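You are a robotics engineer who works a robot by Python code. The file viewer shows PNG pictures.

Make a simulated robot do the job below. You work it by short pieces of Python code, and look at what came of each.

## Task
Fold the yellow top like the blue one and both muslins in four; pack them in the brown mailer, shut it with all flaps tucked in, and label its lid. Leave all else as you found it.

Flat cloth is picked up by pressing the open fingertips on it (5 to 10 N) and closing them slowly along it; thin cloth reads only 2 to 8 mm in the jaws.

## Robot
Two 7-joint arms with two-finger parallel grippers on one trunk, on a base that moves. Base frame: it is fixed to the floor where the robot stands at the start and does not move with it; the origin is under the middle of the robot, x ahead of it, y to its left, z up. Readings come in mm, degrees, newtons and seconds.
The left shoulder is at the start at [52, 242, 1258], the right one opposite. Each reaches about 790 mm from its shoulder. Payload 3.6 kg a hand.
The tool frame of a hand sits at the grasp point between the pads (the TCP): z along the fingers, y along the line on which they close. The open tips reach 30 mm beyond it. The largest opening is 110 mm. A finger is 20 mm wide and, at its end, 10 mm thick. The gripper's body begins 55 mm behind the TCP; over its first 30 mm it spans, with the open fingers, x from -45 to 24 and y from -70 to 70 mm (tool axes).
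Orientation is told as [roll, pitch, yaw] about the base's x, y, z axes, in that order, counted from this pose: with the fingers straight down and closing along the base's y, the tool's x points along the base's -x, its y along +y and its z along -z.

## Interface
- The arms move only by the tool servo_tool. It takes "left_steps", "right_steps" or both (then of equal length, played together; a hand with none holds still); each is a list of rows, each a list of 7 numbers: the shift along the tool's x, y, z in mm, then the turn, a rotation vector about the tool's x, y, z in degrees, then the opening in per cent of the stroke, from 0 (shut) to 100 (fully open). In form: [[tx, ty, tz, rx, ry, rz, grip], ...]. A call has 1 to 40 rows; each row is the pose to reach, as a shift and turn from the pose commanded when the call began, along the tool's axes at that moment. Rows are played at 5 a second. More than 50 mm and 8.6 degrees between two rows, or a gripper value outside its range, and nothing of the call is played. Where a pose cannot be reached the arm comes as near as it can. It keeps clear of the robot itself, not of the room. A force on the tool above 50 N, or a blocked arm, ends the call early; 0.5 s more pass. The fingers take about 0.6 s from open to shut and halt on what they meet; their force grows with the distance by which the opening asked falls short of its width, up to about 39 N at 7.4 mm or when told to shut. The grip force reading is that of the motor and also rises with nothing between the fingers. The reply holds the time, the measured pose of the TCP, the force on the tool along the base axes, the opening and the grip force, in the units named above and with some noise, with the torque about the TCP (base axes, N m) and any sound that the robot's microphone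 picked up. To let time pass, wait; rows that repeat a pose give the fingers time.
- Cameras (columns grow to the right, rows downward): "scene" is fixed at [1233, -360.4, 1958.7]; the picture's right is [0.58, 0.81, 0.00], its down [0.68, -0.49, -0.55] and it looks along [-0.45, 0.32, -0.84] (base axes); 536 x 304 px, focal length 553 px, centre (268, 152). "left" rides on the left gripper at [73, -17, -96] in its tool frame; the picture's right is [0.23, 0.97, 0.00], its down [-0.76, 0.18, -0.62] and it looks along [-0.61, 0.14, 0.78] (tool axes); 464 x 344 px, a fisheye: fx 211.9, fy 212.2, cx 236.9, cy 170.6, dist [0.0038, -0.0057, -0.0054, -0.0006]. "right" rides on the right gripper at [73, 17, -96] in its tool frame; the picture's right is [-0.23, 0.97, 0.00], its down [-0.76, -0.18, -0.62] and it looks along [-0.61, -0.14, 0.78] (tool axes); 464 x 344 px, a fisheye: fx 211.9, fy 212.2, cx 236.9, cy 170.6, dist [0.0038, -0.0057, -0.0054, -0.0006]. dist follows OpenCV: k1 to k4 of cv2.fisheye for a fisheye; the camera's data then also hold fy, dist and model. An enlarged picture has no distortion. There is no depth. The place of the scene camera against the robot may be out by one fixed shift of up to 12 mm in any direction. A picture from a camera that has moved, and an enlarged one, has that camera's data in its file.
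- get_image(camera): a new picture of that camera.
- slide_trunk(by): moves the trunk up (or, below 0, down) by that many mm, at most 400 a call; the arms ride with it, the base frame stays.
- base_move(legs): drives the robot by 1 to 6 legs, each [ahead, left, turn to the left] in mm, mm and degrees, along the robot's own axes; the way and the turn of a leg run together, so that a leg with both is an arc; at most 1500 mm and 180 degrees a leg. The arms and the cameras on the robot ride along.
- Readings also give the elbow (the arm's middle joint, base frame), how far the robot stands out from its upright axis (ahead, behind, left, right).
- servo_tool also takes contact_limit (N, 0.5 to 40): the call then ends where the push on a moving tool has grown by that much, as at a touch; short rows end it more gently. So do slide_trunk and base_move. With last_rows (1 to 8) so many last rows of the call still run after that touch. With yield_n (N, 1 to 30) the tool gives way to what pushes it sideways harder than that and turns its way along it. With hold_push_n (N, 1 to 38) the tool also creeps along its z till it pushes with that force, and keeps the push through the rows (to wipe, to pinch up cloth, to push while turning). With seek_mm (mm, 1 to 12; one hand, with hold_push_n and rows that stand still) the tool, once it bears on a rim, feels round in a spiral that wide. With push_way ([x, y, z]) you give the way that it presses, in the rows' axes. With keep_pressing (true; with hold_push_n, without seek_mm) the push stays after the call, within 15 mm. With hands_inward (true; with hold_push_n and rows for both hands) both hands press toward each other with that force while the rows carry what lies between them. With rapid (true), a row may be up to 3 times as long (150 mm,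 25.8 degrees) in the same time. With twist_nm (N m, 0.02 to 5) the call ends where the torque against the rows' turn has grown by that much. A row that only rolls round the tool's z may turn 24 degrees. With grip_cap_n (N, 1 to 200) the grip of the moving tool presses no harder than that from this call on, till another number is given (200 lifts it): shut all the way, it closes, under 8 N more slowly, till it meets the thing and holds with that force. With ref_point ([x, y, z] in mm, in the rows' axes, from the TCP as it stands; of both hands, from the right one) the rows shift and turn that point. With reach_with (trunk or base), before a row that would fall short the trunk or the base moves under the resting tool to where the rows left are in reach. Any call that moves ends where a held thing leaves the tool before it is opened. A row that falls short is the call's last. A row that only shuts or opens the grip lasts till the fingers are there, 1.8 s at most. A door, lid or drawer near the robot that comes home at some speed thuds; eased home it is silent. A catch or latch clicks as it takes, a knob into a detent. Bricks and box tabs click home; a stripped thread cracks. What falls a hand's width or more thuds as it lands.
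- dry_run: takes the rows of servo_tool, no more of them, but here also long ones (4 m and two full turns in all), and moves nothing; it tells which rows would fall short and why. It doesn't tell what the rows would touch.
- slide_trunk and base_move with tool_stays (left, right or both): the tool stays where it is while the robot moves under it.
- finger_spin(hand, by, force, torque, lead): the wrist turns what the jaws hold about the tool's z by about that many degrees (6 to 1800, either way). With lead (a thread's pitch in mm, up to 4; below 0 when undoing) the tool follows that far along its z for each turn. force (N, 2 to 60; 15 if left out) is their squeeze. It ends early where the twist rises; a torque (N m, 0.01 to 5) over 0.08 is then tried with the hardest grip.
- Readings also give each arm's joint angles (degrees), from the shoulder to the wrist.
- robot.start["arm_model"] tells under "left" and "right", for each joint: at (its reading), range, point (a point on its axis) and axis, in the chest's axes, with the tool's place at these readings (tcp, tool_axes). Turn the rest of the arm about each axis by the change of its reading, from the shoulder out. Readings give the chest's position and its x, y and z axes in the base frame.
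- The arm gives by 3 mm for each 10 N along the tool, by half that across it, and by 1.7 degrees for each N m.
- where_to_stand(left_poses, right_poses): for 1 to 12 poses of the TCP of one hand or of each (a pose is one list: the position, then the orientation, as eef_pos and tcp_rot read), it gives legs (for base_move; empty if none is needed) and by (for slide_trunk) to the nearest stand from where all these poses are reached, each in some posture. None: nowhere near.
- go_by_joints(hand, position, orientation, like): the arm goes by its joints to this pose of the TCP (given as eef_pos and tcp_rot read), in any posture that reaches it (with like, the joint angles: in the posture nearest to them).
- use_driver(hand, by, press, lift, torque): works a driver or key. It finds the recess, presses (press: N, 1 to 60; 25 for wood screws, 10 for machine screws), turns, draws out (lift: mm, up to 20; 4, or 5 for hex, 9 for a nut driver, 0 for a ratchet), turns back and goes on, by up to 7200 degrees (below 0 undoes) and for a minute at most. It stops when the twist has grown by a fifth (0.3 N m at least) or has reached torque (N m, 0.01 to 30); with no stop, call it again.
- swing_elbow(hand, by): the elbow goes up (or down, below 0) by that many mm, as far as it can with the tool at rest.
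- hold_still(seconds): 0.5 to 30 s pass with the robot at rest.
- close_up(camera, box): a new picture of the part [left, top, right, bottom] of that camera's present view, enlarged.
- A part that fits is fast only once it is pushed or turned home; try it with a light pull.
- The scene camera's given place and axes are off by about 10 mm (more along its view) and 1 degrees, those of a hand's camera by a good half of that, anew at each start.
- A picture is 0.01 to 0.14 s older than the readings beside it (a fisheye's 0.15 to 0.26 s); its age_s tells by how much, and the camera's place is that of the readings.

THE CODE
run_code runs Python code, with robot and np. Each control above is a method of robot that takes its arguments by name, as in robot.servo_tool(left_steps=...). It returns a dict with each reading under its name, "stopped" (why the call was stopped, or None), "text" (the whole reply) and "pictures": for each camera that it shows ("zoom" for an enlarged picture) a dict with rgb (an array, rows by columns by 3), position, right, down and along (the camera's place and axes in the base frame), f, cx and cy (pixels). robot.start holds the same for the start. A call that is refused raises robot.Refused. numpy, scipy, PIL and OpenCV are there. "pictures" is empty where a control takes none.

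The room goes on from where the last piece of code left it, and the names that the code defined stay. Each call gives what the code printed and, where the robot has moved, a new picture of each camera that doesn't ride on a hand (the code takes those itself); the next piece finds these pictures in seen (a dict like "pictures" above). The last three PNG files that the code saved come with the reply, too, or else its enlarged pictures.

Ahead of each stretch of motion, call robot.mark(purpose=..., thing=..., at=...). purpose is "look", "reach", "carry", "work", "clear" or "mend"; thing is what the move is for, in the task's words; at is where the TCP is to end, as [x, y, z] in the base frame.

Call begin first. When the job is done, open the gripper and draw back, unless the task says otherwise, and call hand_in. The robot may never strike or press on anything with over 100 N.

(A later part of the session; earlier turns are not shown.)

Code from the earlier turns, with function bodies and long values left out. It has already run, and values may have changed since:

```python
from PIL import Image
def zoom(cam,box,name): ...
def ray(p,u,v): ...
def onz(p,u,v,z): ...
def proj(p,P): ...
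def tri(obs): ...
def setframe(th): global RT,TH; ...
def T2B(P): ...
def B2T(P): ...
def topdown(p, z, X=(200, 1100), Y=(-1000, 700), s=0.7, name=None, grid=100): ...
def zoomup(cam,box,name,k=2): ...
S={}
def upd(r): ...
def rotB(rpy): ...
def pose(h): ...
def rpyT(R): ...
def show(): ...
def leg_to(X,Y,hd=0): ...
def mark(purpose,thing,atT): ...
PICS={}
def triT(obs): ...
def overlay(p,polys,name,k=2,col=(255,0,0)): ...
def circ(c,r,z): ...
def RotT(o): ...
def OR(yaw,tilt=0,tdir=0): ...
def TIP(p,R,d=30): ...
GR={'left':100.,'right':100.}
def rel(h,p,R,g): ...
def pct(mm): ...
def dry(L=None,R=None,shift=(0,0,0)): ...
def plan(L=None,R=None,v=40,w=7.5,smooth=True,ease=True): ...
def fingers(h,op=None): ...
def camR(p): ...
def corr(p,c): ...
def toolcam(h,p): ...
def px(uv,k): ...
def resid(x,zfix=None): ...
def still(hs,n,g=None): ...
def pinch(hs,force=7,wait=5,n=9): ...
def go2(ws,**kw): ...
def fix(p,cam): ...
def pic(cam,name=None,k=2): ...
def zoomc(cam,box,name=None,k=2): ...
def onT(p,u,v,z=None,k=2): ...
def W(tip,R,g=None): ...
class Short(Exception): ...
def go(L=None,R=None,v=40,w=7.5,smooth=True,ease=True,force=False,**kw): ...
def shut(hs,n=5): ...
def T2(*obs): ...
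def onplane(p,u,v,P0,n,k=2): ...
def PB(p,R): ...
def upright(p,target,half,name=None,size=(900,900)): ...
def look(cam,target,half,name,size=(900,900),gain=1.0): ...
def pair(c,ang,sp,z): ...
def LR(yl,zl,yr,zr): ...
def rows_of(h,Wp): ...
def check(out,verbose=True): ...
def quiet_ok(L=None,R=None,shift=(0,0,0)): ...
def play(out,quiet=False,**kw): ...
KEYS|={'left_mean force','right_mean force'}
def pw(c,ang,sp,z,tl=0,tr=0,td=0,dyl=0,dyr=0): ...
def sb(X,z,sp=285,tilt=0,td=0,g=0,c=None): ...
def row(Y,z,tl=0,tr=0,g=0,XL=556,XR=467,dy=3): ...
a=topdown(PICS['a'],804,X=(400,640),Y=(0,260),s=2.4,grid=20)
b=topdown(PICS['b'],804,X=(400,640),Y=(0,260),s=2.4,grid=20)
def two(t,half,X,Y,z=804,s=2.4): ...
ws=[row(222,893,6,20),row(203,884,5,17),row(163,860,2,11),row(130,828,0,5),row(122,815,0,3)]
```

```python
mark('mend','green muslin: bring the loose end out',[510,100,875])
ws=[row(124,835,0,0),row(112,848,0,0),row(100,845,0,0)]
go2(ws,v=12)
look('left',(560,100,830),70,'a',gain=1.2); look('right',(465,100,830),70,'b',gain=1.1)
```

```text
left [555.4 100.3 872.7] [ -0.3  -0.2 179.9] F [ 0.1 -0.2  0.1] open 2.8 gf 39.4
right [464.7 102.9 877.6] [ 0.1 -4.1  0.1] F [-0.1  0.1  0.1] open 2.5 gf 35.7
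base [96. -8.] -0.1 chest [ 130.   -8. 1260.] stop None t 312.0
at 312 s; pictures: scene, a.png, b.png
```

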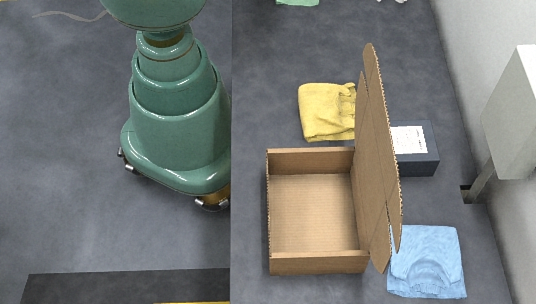

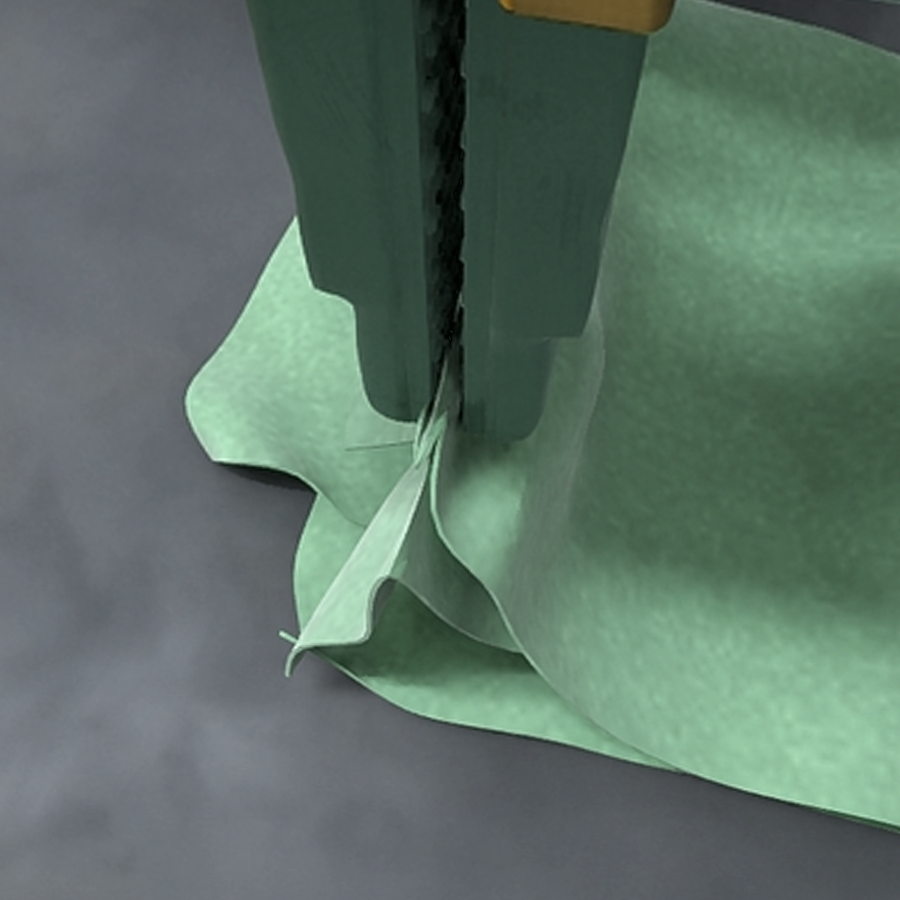

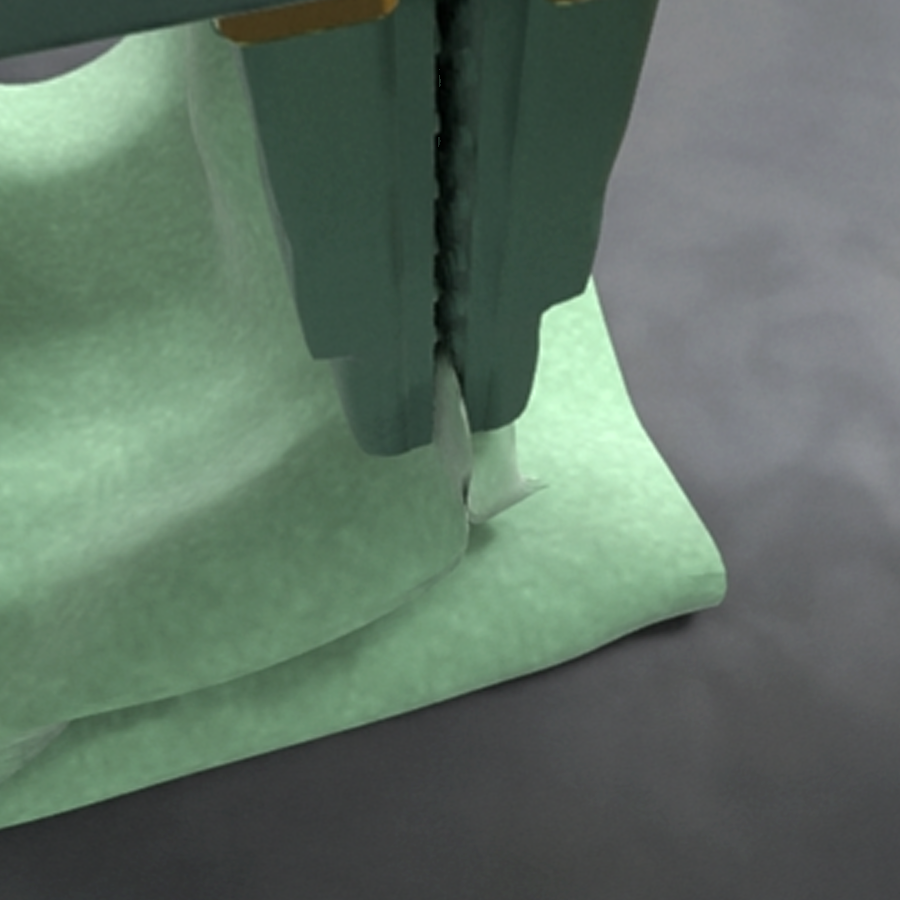

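```python
ws=[row(100,834,0,0),row(110,821,0,0),row(121,810,0,0)]
go2(ws,v=8)
look('left',(560,110,815),90,'a',gain=1.2); look('right',(465,110,815),90,'b',gain=1.1)
```

```text
left [556.7 121.2 837.7] [   0.2   -0.3 -180. ] F [-0.5 -0.1  1.4] open 2.8 gf 39.1
right [464.9 125.  844.2] [ 0.1 -4.  -0.3] F [-0.2 -0.8  6.3] open 2.5 gf 36.5
base [96. -8.] -0.1 chest [ 130.   -8. 1260.] stop None t 313.9
at 314 s; pictures: scene, a.png, b.png
```

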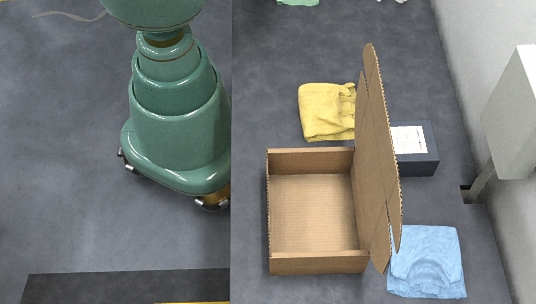

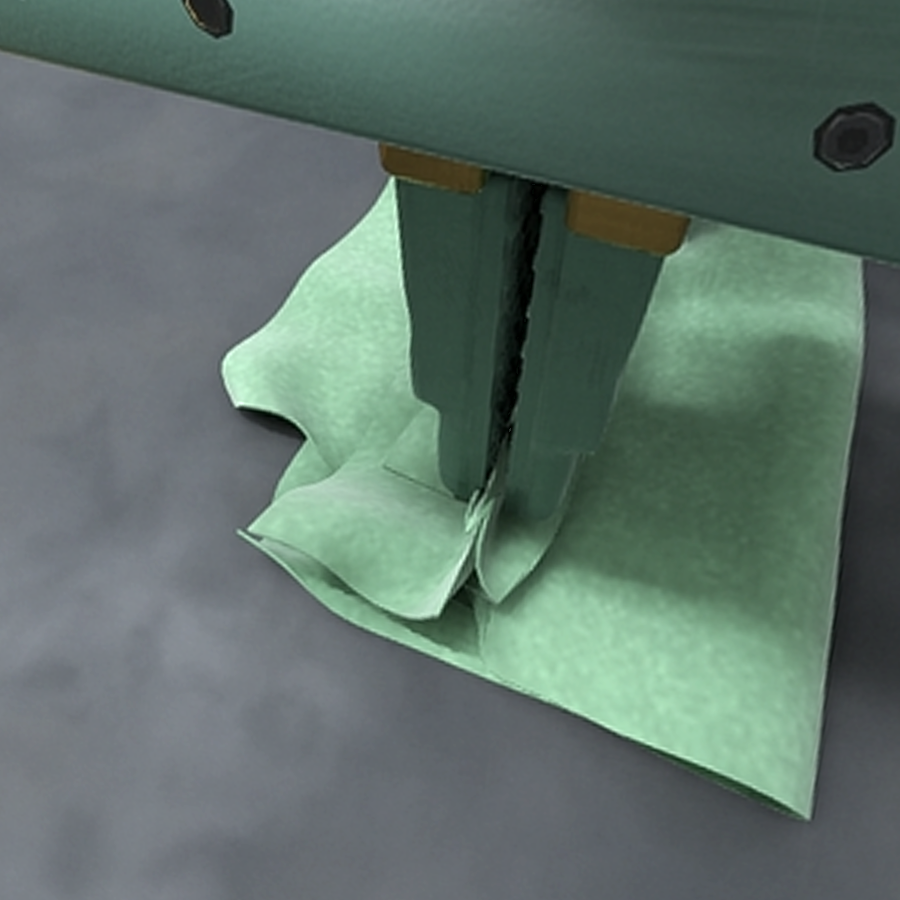

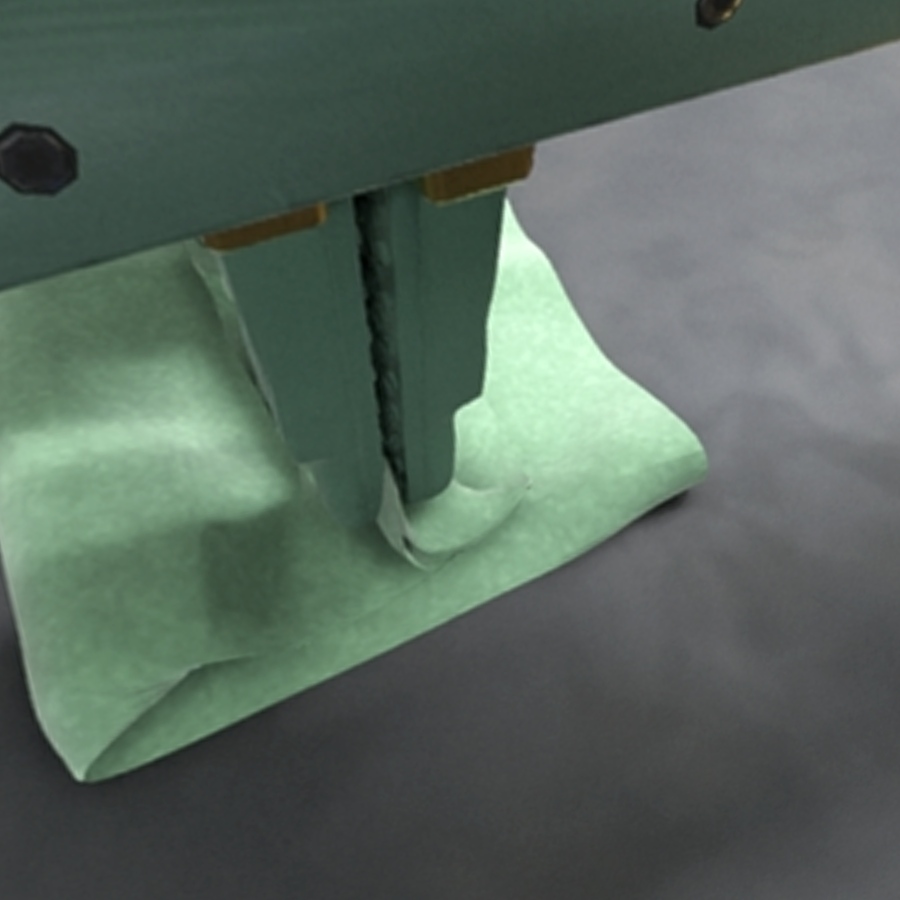

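```python
mark('clear','green muslin',[510,92,900])
ws=[row(114,810.5,0,0,pct(8)),row(92,809,0,0,pct(44)),row(92,830,0,0,pct(46)),row(85,880,0,0,pct(46))]
go2(ws,v=[4,4,12,25])
two((515,125,810),120,(400,640),(0,260),z=810)
```

```text
left [555.3  84.8 906.9] [ -0.4   0.3 179.8] F [ 0.1 -0.4  0. ] open 44.8 gf 0.0
right [464.4  87.4 911.1] [-0.1 -4.   0.1] F [-0.1  0.2 -0.1] open 44.5 gf 0.0
base [96. -8.] -0.1 chest [ 130.   -8. 1259.] stop None t 316.9
at 317 s; pictures: scene, a.png, b.png, c.png
```

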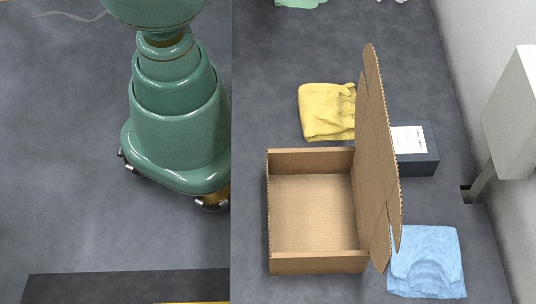

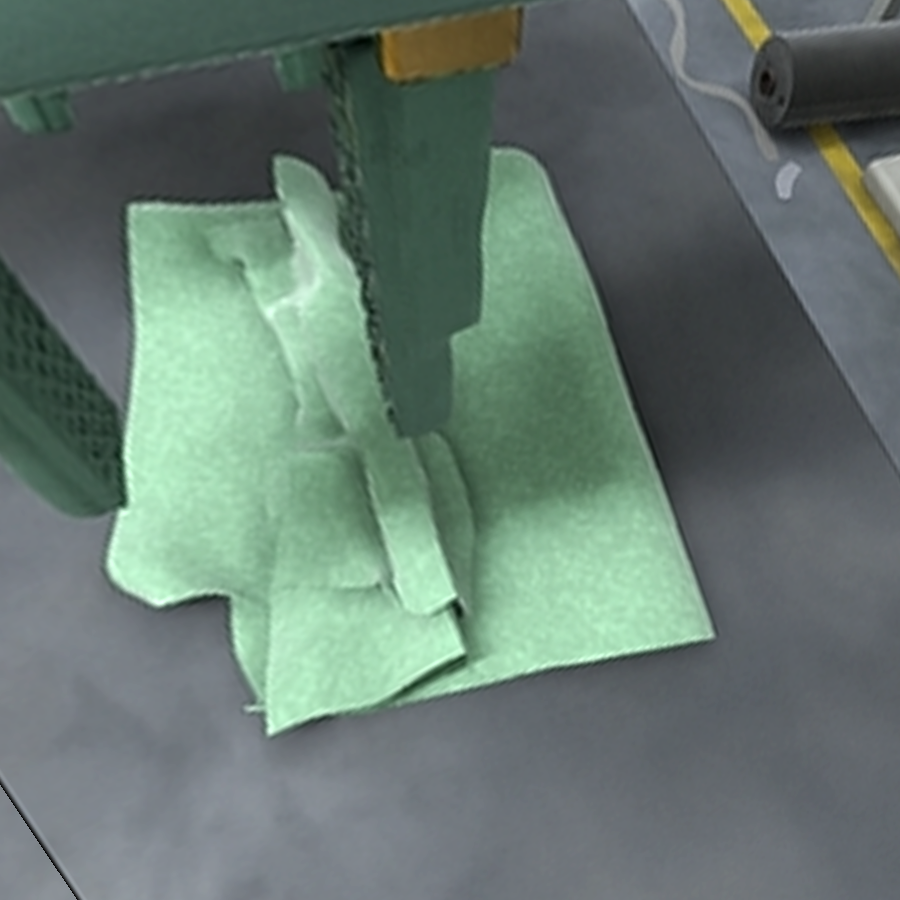

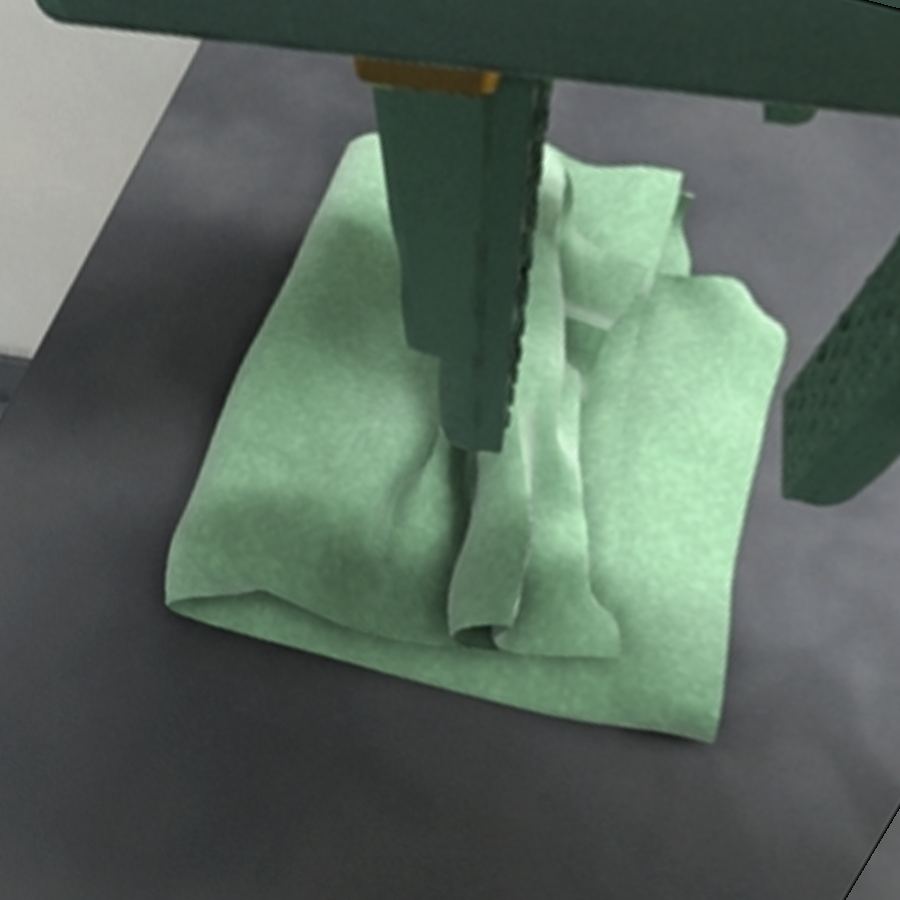

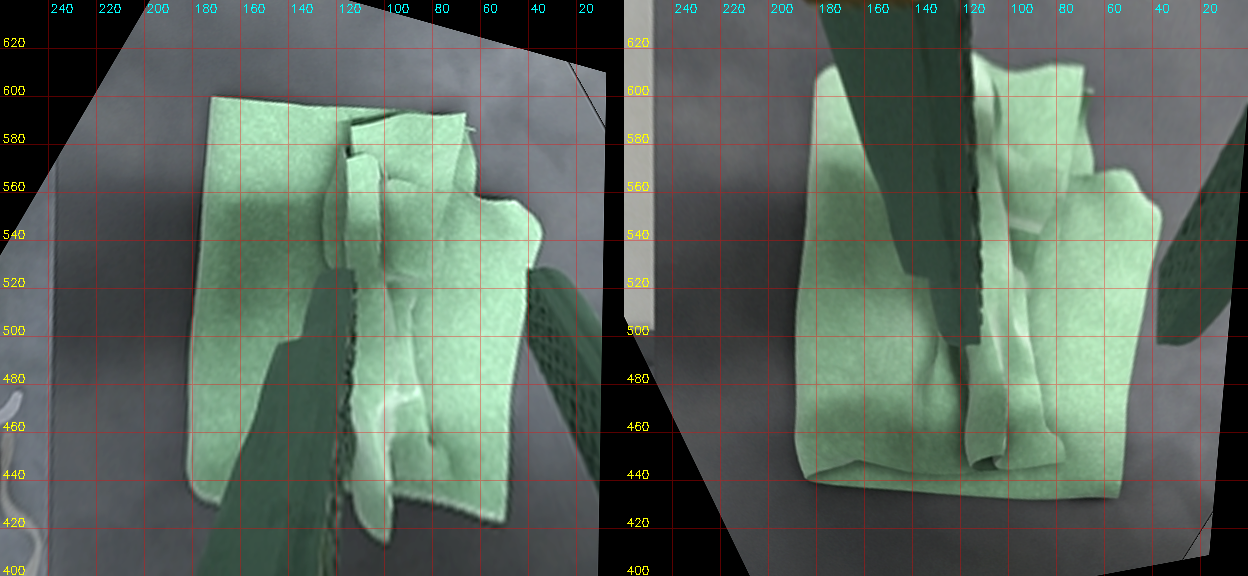

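```python
mark('mend','green muslin: spread the pleat',[508,114,838])
Rl=OR(180); Rr=OR(0,4,0)
go(L=[([548,108,875],Rl,pct(33)),([548,112,843],Rl,pct(33))],R=[([463,112,880],Rr,pct(35)),([463,116,848],Rr,pct(35))],v=[20,10])
look('left',(550,110,815),70,'a',gain=1.2); look('right',(465,110,815),70,'b',gain=1.1)
```

```text
left [548.3 110.8 843.1] [  0.2   0.2 179.9] F [ 0.1 -0.2 -0.1] open 32.5 gf 0.1
right [463.8 115.3 847.9] [-0.1 -3.8  0.1] F [-0.3 -0.2  0. ] open 35.6 gf 0.2
base [96. -8.] -0.1 chest [ 130.   -8. 1259.] stop None t 318.7
at 319 s; pictures: scene, a.png, b.png
```

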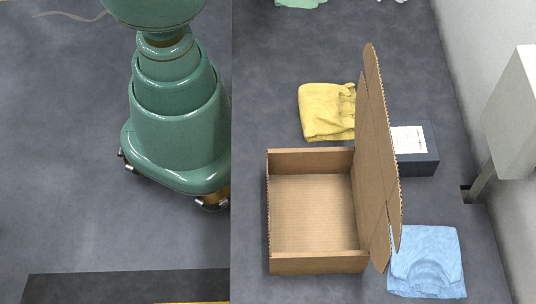

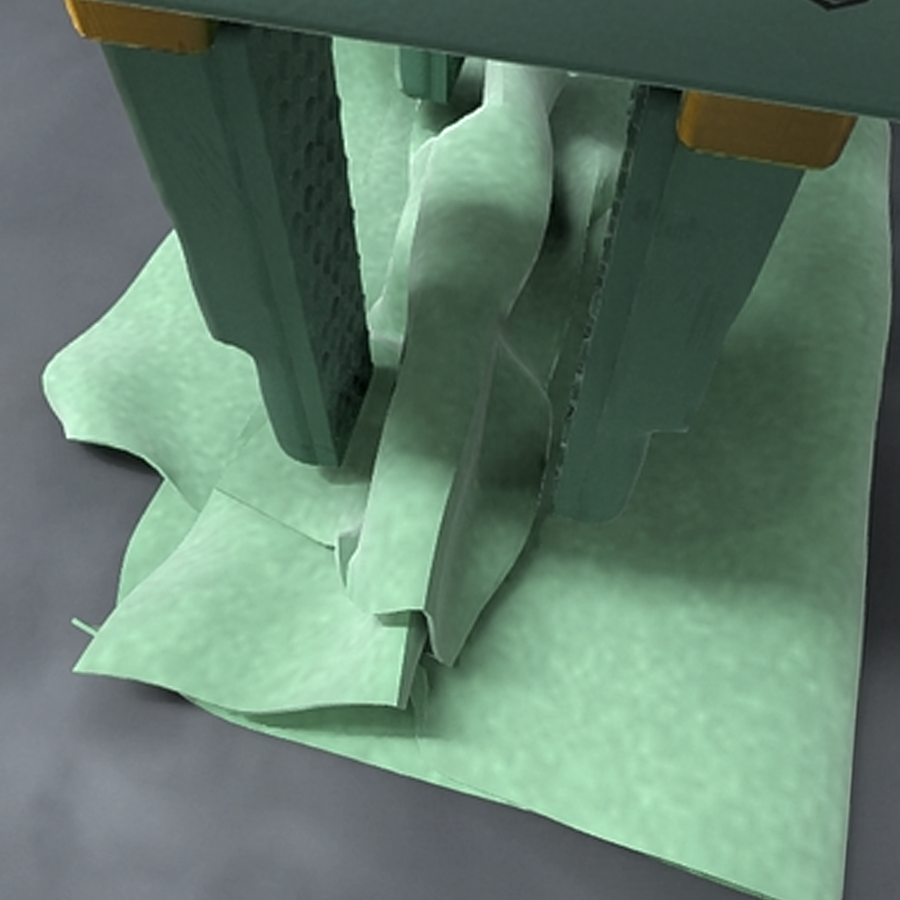

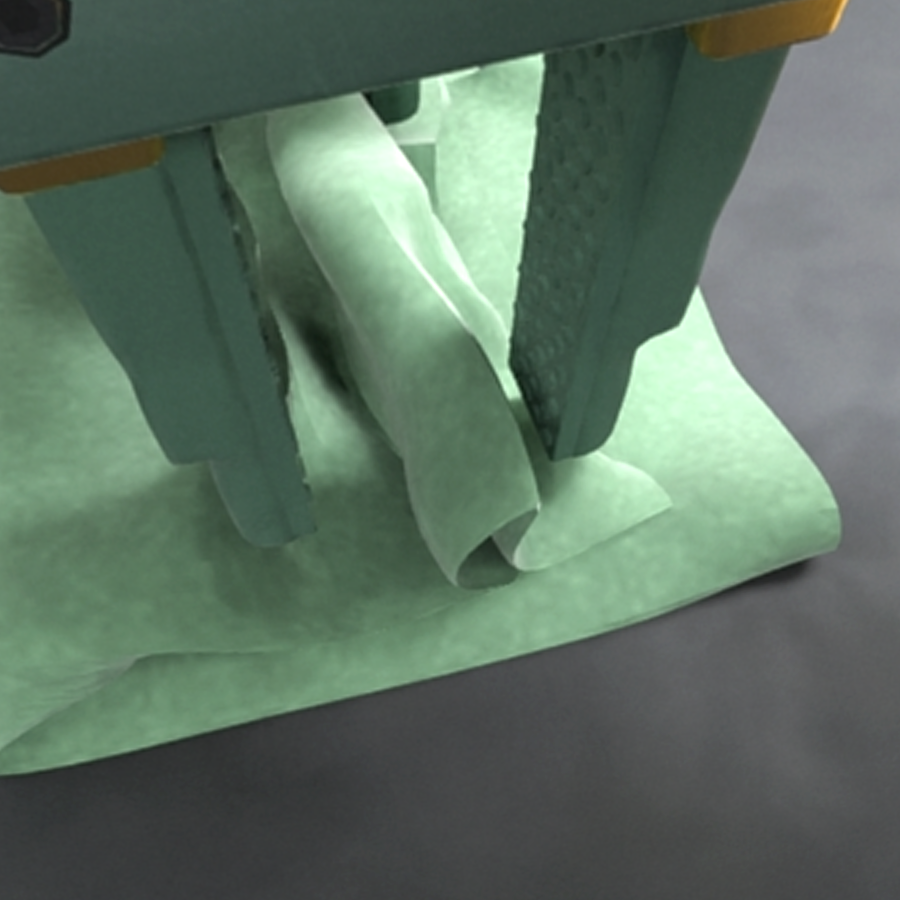

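```python
def spread(hs,d,sign,force=4,wait=6,n=8):
    st={}
    for h in hs:
        g0=GR[h]
        st[h+'_steps']=[[0,0,0,0,0,0,float(g0)]]*wait+[[0,float(sign[h]*d/2*k/n),0,0,0,0,float(g0+pct(d)*k/n)] for k in range(1,n+1)]
    r=upd(robot.servo_tool(**st,hold_push_n=force))
    for h in hs: GR[h]=GR[h]+pct(d)
    extra=[l for l in r['text'].split('\n') if not l.split(':')[0] in KEYS]
    if extra: print('!!',extra)
    show(); return r
spread(['left','right'],42,{'left':1,'right':-1})
look('left',(550,100,810),90,'a',gain=1.2); look('right',(465,100,810),90,'b',gain=1.1)
```

```text
left [547.7  90.6 830.7] [ 6.0e-01 -1.0e-01  1.8e+02] F [-0.2  0.6  3.4] open 75.0 gf 0.1
right [464.3  95.3 835. ] [ 0.1 -3.9  0.2] F [0.2 0.8 4.8] open 77.3 gf 0.1
base [96. -8.] -0.1 chest [ 129.   -8. 1260.] stop None t 322.0
at 322 s; pictures: scene, a.png, b.png
```

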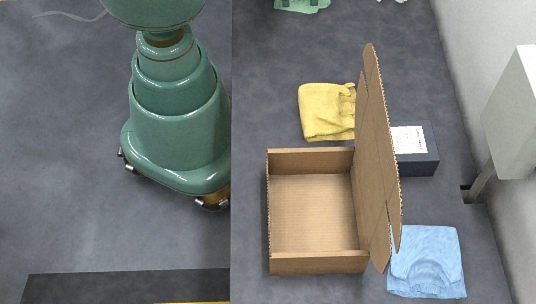

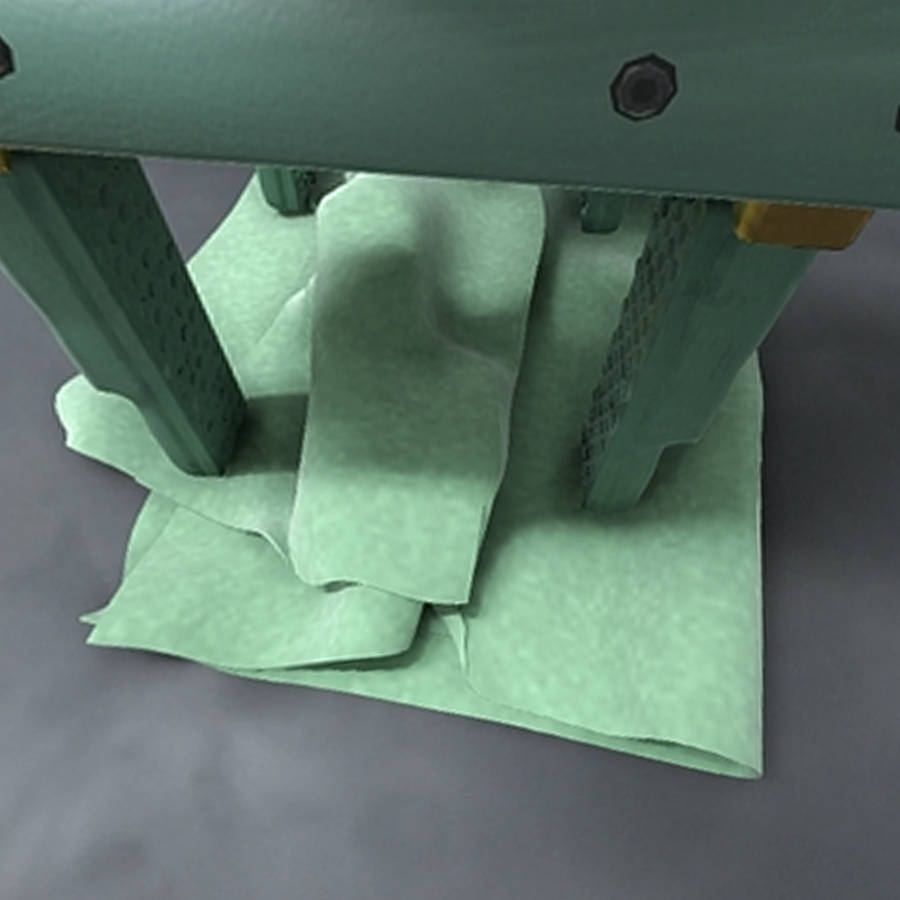

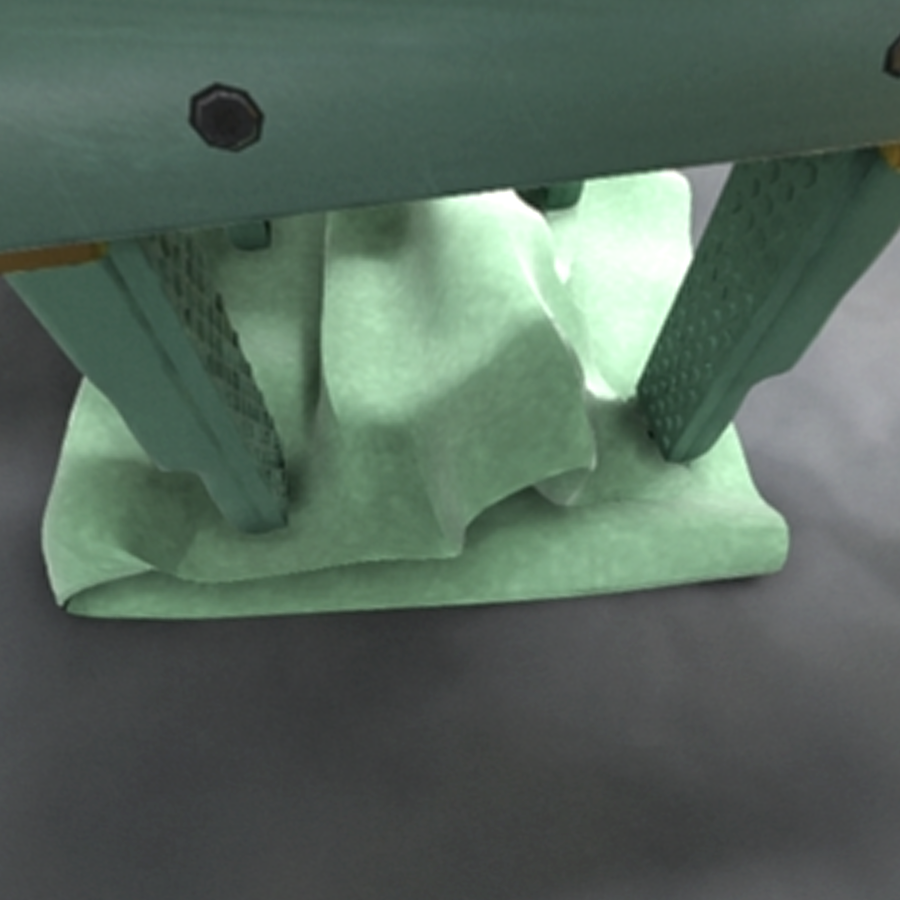

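```python
spread(['left','right'],26,{'left':-1,'right':1},wait=0,n=6)
mark('clear','green muslin',[510,100,930])
go(L=[([548,104,860],Rl),([556,100,930],Rl)],R=[([463,108,865],Rr),([458,100,935],Rr)],v=[15,30])
two((515,115,810),120,(400,640),(0,260),z=810)
```

```text
left [547.6 102.  830.7] [  0.4   0.  179.9] F [ 0.1 -1.6  5.1] open 100.5 gf 0.1
right [464.1 106.8 835. ] [ 0.1 -4.1  0. ] F [-0.1 -1.3  3.7] open 103.0 gf 0.0
base [96. -8.] -0.1 chest [ 130.   -8. 1260.] stop None t 323.7
DRY: right hand would fall short: row 2 (row 2: the arm would meet the other arm; short by 12.0 mm and 0.0 degrees; another posture of the arm reaches the last pose; with reach_with the robot looks for a place from which the rows are in reach) (of 6 rows)
Traceback (most recent call last):
  File "code126", line 3, in <module>
    go(L=[([548,104,860],Rl),([556,100,930],Rl)],R=[([463,108,865],Rr),([458,100,935],Rr)],v=[15,30])
    ~~^^^^^^^^^^^^^^^^^^^^^^^^^^^^^^^^^^^^^^^^^^^^^^^^^^^^^^^^^^^^^^^^^^^^^^^^^^^^^^^^^^^^^^^^^^^^^^^
  File "code31", line 12, in go
    if not force and not check(out): raise Short()
                                     ^^^^^^^^^^^^^
Short
at 324 s; pictures: scene
```

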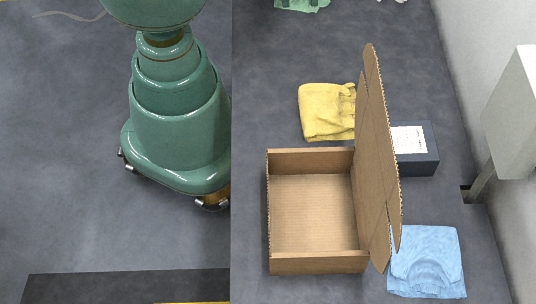

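```python
go(L=[([552,102,858],Rl),([572,100,930],Rl)],R=[([458,106,863],Rr),([440,95,935],Rr)],v=[15,30])
two((515,115,810),120,(400,640),(0,260),z=810)
```

```text
left [572.2 101.2 927.8] [ 1.000e-01  1.000e-01 -1.796e+02] F [ 0.3 -0.6 -0.3] open 100.5 gf 0.0
right [440.1  95.7 934.1] [ 0.1 -4.1  0.1] F [-0.2  0.1  0.3] open 103.0 gf 0.0
base [96. -8.] -0.1 chest [ 130.   -8. 1259.] stop None t 325.3
at 325 s; pictures: scene, a.png, b.png, c.png
```

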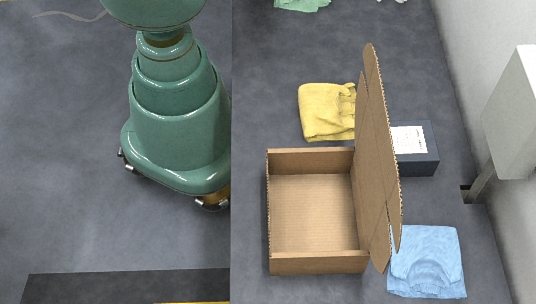

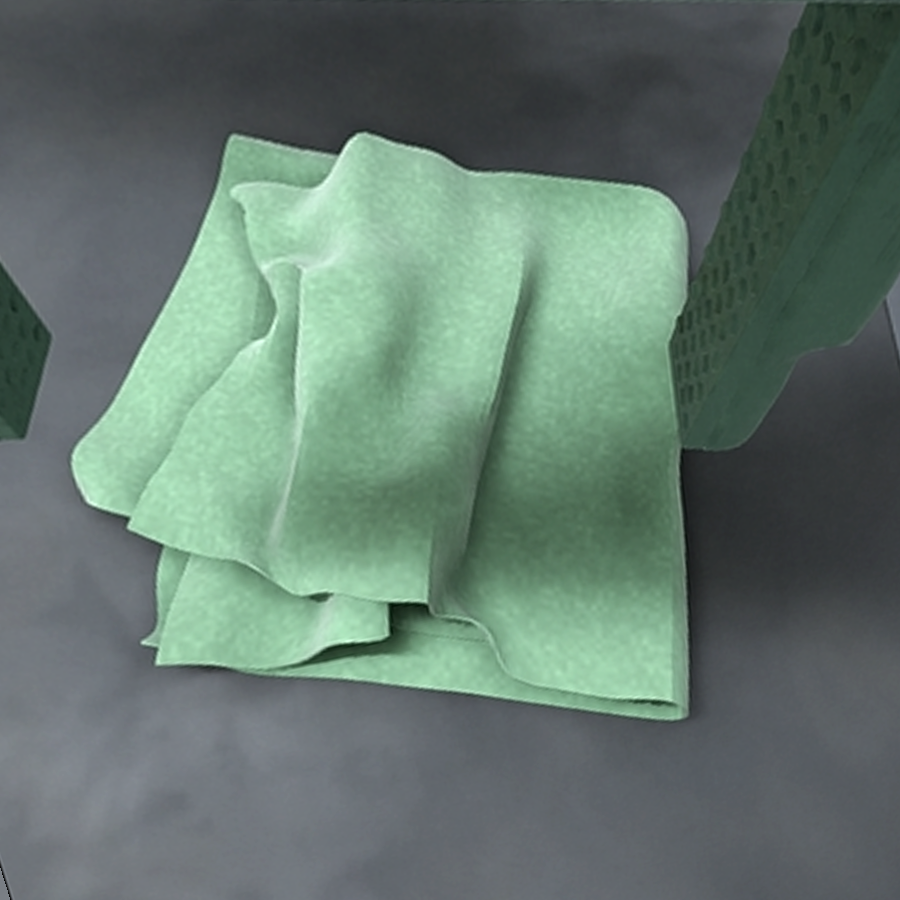

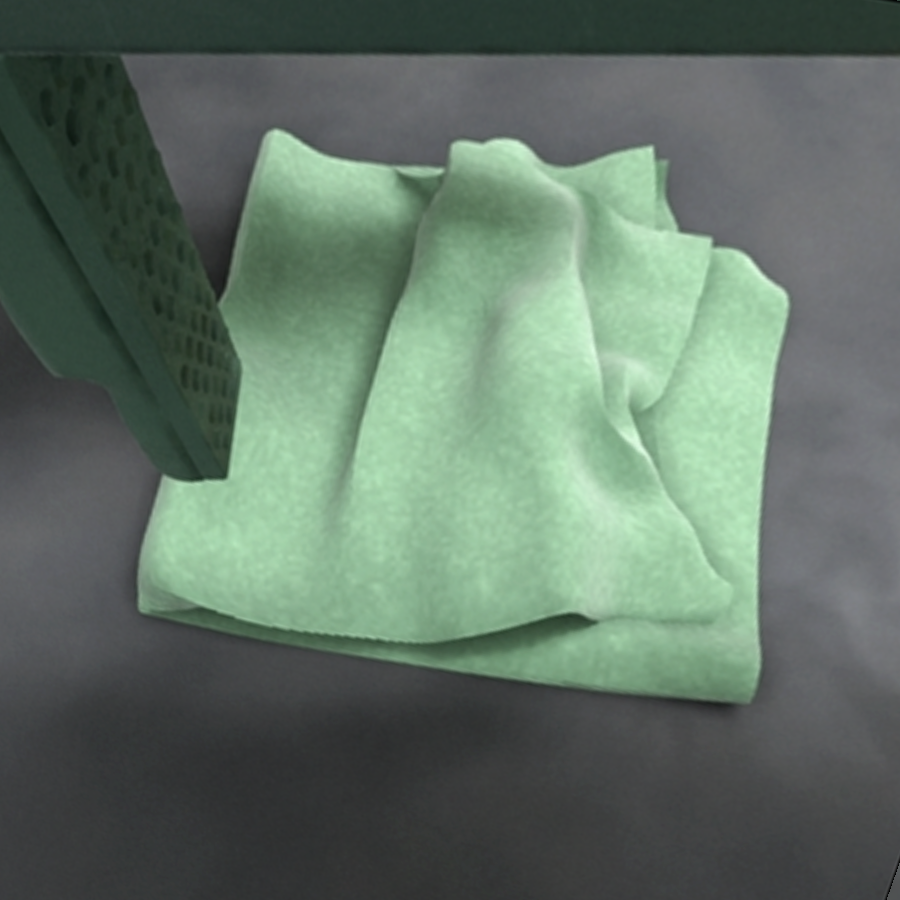

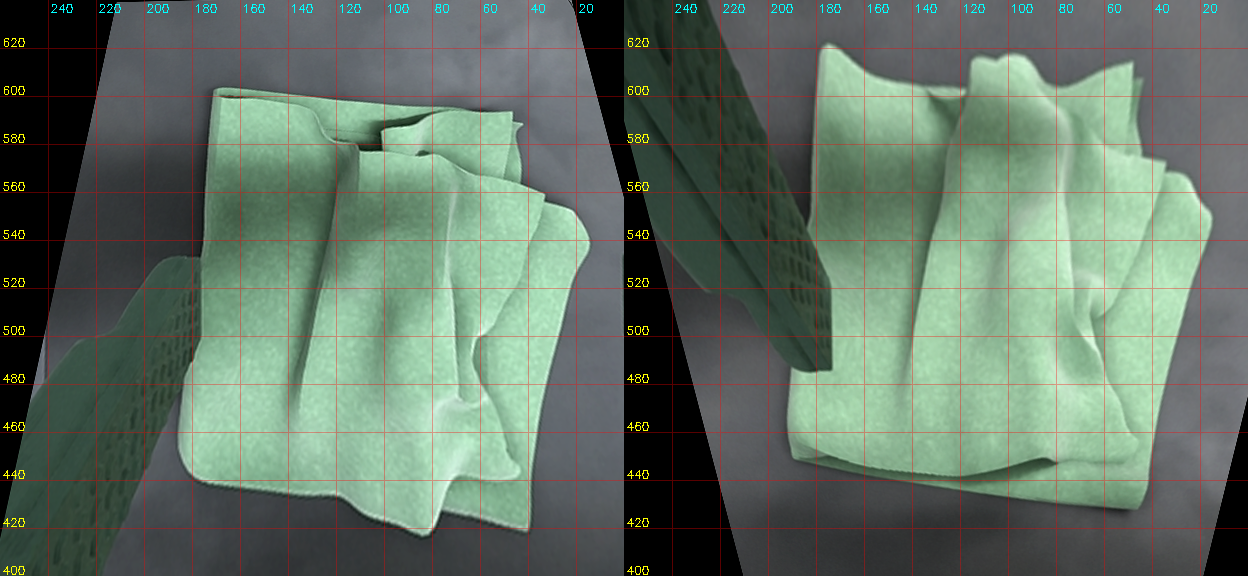

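```python
for h in('left','right'):
    m=robot.start['arm_model'][h]
    print(h, {k:v for k,v in m.items() if k!='joints'} if isinstance(m,dict) else '')
    J=m['joints'] if isinstance(m,dict) and 'joints' in m else m
    for j in J: print('  ',j)
print({k:v for k,v in S.items()})
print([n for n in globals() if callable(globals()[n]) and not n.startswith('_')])
```

```text
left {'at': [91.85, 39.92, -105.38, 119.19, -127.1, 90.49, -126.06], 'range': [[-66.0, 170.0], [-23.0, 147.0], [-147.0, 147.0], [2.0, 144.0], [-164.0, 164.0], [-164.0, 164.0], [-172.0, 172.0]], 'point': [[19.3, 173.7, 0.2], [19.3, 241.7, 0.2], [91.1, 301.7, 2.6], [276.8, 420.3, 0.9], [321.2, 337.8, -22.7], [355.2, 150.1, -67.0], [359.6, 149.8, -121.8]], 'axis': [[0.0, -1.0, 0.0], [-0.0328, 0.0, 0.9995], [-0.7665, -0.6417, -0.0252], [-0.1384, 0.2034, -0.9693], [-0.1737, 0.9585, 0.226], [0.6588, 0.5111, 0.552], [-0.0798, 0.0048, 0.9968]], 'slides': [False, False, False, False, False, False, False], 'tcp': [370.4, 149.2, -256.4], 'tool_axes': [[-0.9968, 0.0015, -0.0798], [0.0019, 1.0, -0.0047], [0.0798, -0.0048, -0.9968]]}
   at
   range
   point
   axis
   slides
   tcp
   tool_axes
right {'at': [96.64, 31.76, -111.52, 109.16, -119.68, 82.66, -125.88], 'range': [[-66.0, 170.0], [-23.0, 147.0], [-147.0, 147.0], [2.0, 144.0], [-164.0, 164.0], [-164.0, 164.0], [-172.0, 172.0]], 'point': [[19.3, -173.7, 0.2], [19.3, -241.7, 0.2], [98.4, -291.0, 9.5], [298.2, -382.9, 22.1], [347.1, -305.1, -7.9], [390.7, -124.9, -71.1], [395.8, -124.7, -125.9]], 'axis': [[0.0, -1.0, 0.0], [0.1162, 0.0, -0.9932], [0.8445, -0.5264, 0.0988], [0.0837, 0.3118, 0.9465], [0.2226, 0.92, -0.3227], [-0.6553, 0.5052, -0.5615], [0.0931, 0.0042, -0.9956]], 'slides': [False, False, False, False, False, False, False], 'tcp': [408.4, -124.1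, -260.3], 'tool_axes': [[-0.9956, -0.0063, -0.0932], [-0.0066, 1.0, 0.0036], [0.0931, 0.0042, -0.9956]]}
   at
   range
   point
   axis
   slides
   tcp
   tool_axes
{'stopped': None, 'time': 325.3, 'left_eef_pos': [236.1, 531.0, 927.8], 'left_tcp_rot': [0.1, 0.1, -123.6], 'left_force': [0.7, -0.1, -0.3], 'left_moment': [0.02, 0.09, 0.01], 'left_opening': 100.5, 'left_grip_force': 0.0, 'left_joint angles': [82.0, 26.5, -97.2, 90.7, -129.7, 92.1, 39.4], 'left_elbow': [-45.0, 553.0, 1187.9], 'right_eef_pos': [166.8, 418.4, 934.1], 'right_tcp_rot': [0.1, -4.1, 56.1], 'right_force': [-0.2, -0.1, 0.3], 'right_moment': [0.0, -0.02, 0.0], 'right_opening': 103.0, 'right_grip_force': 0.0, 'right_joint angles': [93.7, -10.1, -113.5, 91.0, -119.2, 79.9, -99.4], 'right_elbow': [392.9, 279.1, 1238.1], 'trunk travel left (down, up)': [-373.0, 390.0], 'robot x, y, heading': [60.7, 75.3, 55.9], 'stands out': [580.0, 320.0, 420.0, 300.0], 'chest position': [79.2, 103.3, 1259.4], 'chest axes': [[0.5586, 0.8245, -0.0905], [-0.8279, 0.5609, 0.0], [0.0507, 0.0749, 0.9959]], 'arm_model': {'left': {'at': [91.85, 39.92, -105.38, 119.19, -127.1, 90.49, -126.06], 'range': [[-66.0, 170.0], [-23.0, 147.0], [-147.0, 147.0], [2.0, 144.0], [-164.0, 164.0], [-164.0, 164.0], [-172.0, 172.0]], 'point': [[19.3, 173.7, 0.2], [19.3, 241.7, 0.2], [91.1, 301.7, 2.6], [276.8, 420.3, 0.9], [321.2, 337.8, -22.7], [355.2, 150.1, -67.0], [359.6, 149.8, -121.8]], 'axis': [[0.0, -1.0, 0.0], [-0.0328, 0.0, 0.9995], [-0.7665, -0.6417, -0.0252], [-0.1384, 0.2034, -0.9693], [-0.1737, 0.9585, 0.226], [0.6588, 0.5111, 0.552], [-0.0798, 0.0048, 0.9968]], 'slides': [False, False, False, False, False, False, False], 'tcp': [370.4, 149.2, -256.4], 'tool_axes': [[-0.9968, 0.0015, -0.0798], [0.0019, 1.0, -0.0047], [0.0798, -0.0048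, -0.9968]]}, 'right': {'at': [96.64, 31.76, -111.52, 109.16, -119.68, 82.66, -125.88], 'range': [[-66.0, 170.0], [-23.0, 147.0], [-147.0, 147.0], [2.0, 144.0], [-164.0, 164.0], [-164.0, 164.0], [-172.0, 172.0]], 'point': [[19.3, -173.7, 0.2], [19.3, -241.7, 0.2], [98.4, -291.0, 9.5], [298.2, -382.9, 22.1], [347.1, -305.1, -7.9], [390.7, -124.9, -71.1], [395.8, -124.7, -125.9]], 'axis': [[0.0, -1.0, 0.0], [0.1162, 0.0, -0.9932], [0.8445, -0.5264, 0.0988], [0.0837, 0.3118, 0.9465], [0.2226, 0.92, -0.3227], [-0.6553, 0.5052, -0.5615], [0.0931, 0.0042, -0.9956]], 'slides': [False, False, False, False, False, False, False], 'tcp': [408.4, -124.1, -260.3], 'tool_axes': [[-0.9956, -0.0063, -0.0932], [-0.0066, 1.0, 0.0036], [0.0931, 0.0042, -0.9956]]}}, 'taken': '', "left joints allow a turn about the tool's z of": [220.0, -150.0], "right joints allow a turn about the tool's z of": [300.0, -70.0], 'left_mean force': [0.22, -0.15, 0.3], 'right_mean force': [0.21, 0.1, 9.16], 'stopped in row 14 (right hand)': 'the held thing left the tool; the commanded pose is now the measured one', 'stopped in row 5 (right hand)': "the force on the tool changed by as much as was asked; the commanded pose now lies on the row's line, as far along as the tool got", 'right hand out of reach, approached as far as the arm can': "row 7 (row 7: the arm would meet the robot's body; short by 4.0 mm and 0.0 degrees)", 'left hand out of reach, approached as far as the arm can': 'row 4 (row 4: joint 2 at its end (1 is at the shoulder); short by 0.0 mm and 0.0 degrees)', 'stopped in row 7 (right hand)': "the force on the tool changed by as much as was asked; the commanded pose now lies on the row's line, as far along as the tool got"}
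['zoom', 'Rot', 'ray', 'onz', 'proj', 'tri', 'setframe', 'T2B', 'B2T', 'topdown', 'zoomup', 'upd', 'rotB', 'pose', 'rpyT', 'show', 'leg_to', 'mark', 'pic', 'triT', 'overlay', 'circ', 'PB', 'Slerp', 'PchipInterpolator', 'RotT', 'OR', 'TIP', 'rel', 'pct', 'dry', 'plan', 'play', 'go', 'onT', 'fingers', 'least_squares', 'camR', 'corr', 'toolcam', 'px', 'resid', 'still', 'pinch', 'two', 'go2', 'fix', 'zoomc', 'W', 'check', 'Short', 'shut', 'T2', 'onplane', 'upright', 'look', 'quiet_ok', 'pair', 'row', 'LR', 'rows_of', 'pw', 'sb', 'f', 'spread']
at 325 s; pictures: none, as the robot has not moved
```

```python
q=look('right',(790,150,840),140,'a',gain=0.9)
q=look('left',(760,150,840),140,'b',gain=0.9)
L=[([556,-60,960],OR(225)),([556,-85,900],OR(270)),([556,-85,840],OR(270))]
Rw=[([500,-150,1000],OR(-90)),([520,-220,980],OR(-180)),([556,-200,900],OR(-270)),([556,-195,840],OR(-270))]
print(check(plan(L=None,R=Rw)), check.text)
L=[([572,100,960],OR(200)),([556,50,960],OR(225)),([556,-85,900],OR(270)),([556,-85,840],OR(270))]
print(check(plan(L=L,R=Rw)), check.text)
```

```text
True every row is in reach
True every row is in reach
at 325 s; pictures: scene, a.png, b.png
```

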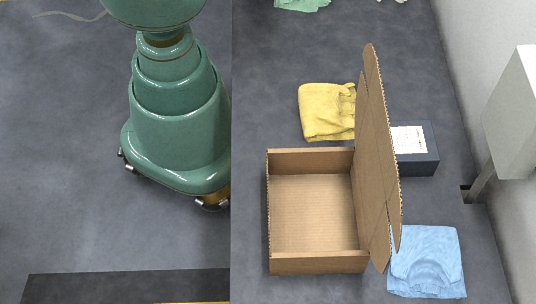

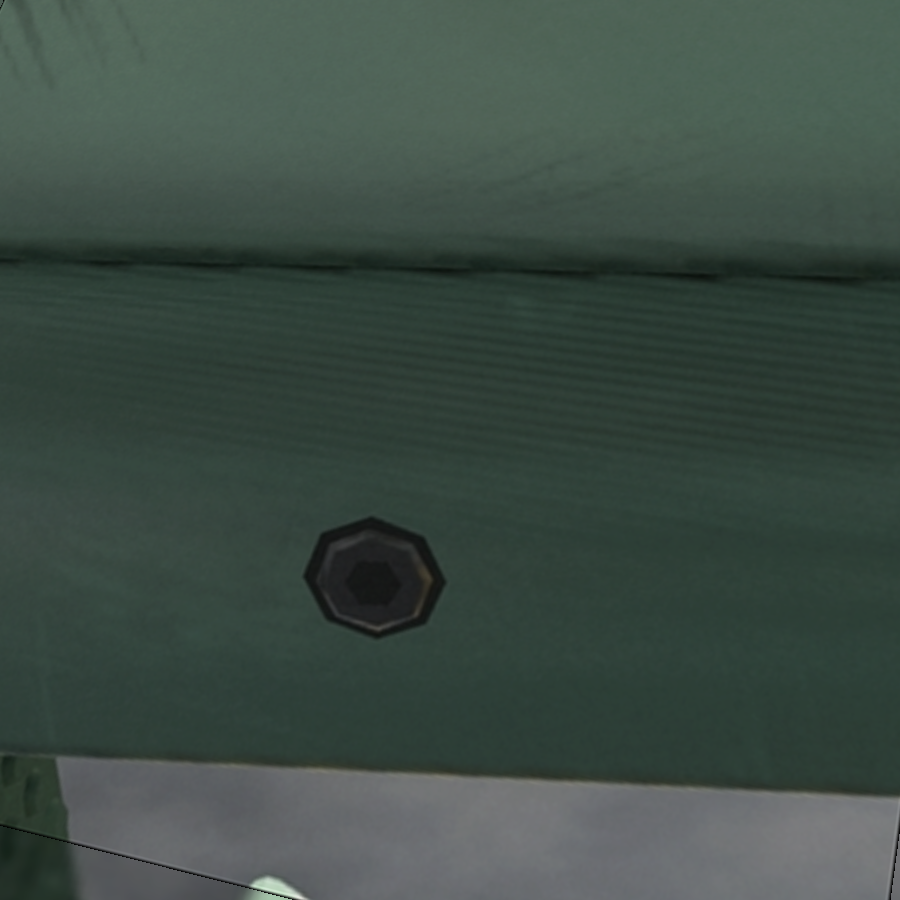

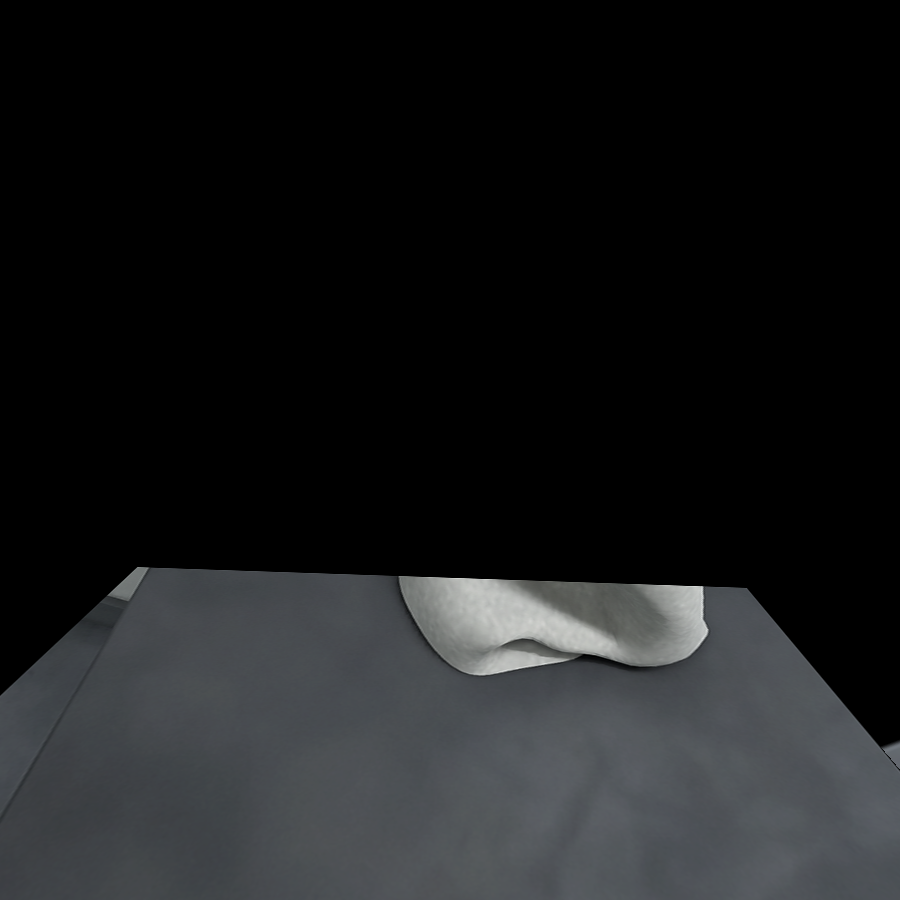

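```python
L=[W([610,110,950],OR(180,10,0),pct(70)),W([760,145,985],OR(180,38,0),pct(50))]
Rw=[([440,30,970],OR(0,4,0),pct(70)),([450,-190,1000],OR(0),pct(30))]
mark('reach','white muslin',L[-1][0])
go(L=L,R=Rw,v=40)
q=look('left',(790,150,840),130,'a',gain=0.9)
p=pic('left','l')
```

```text
left [ 742.4  144.4 1008.8] [ -0.2  37.7 179.9] F [-0.1  0.   0.2] open 51.5 gf 0.1
right [ 449.6 -188.5 1001.1] [-0.2 -0.1  0. ] F [0.1 0.3 0.2] open 30.0 gf 0.0
base [96. -8.] -0.1 chest [ 130.   -8. 1260.] stop None t 327.5
at 327 s; pictures: scene, a.png, l.png
```

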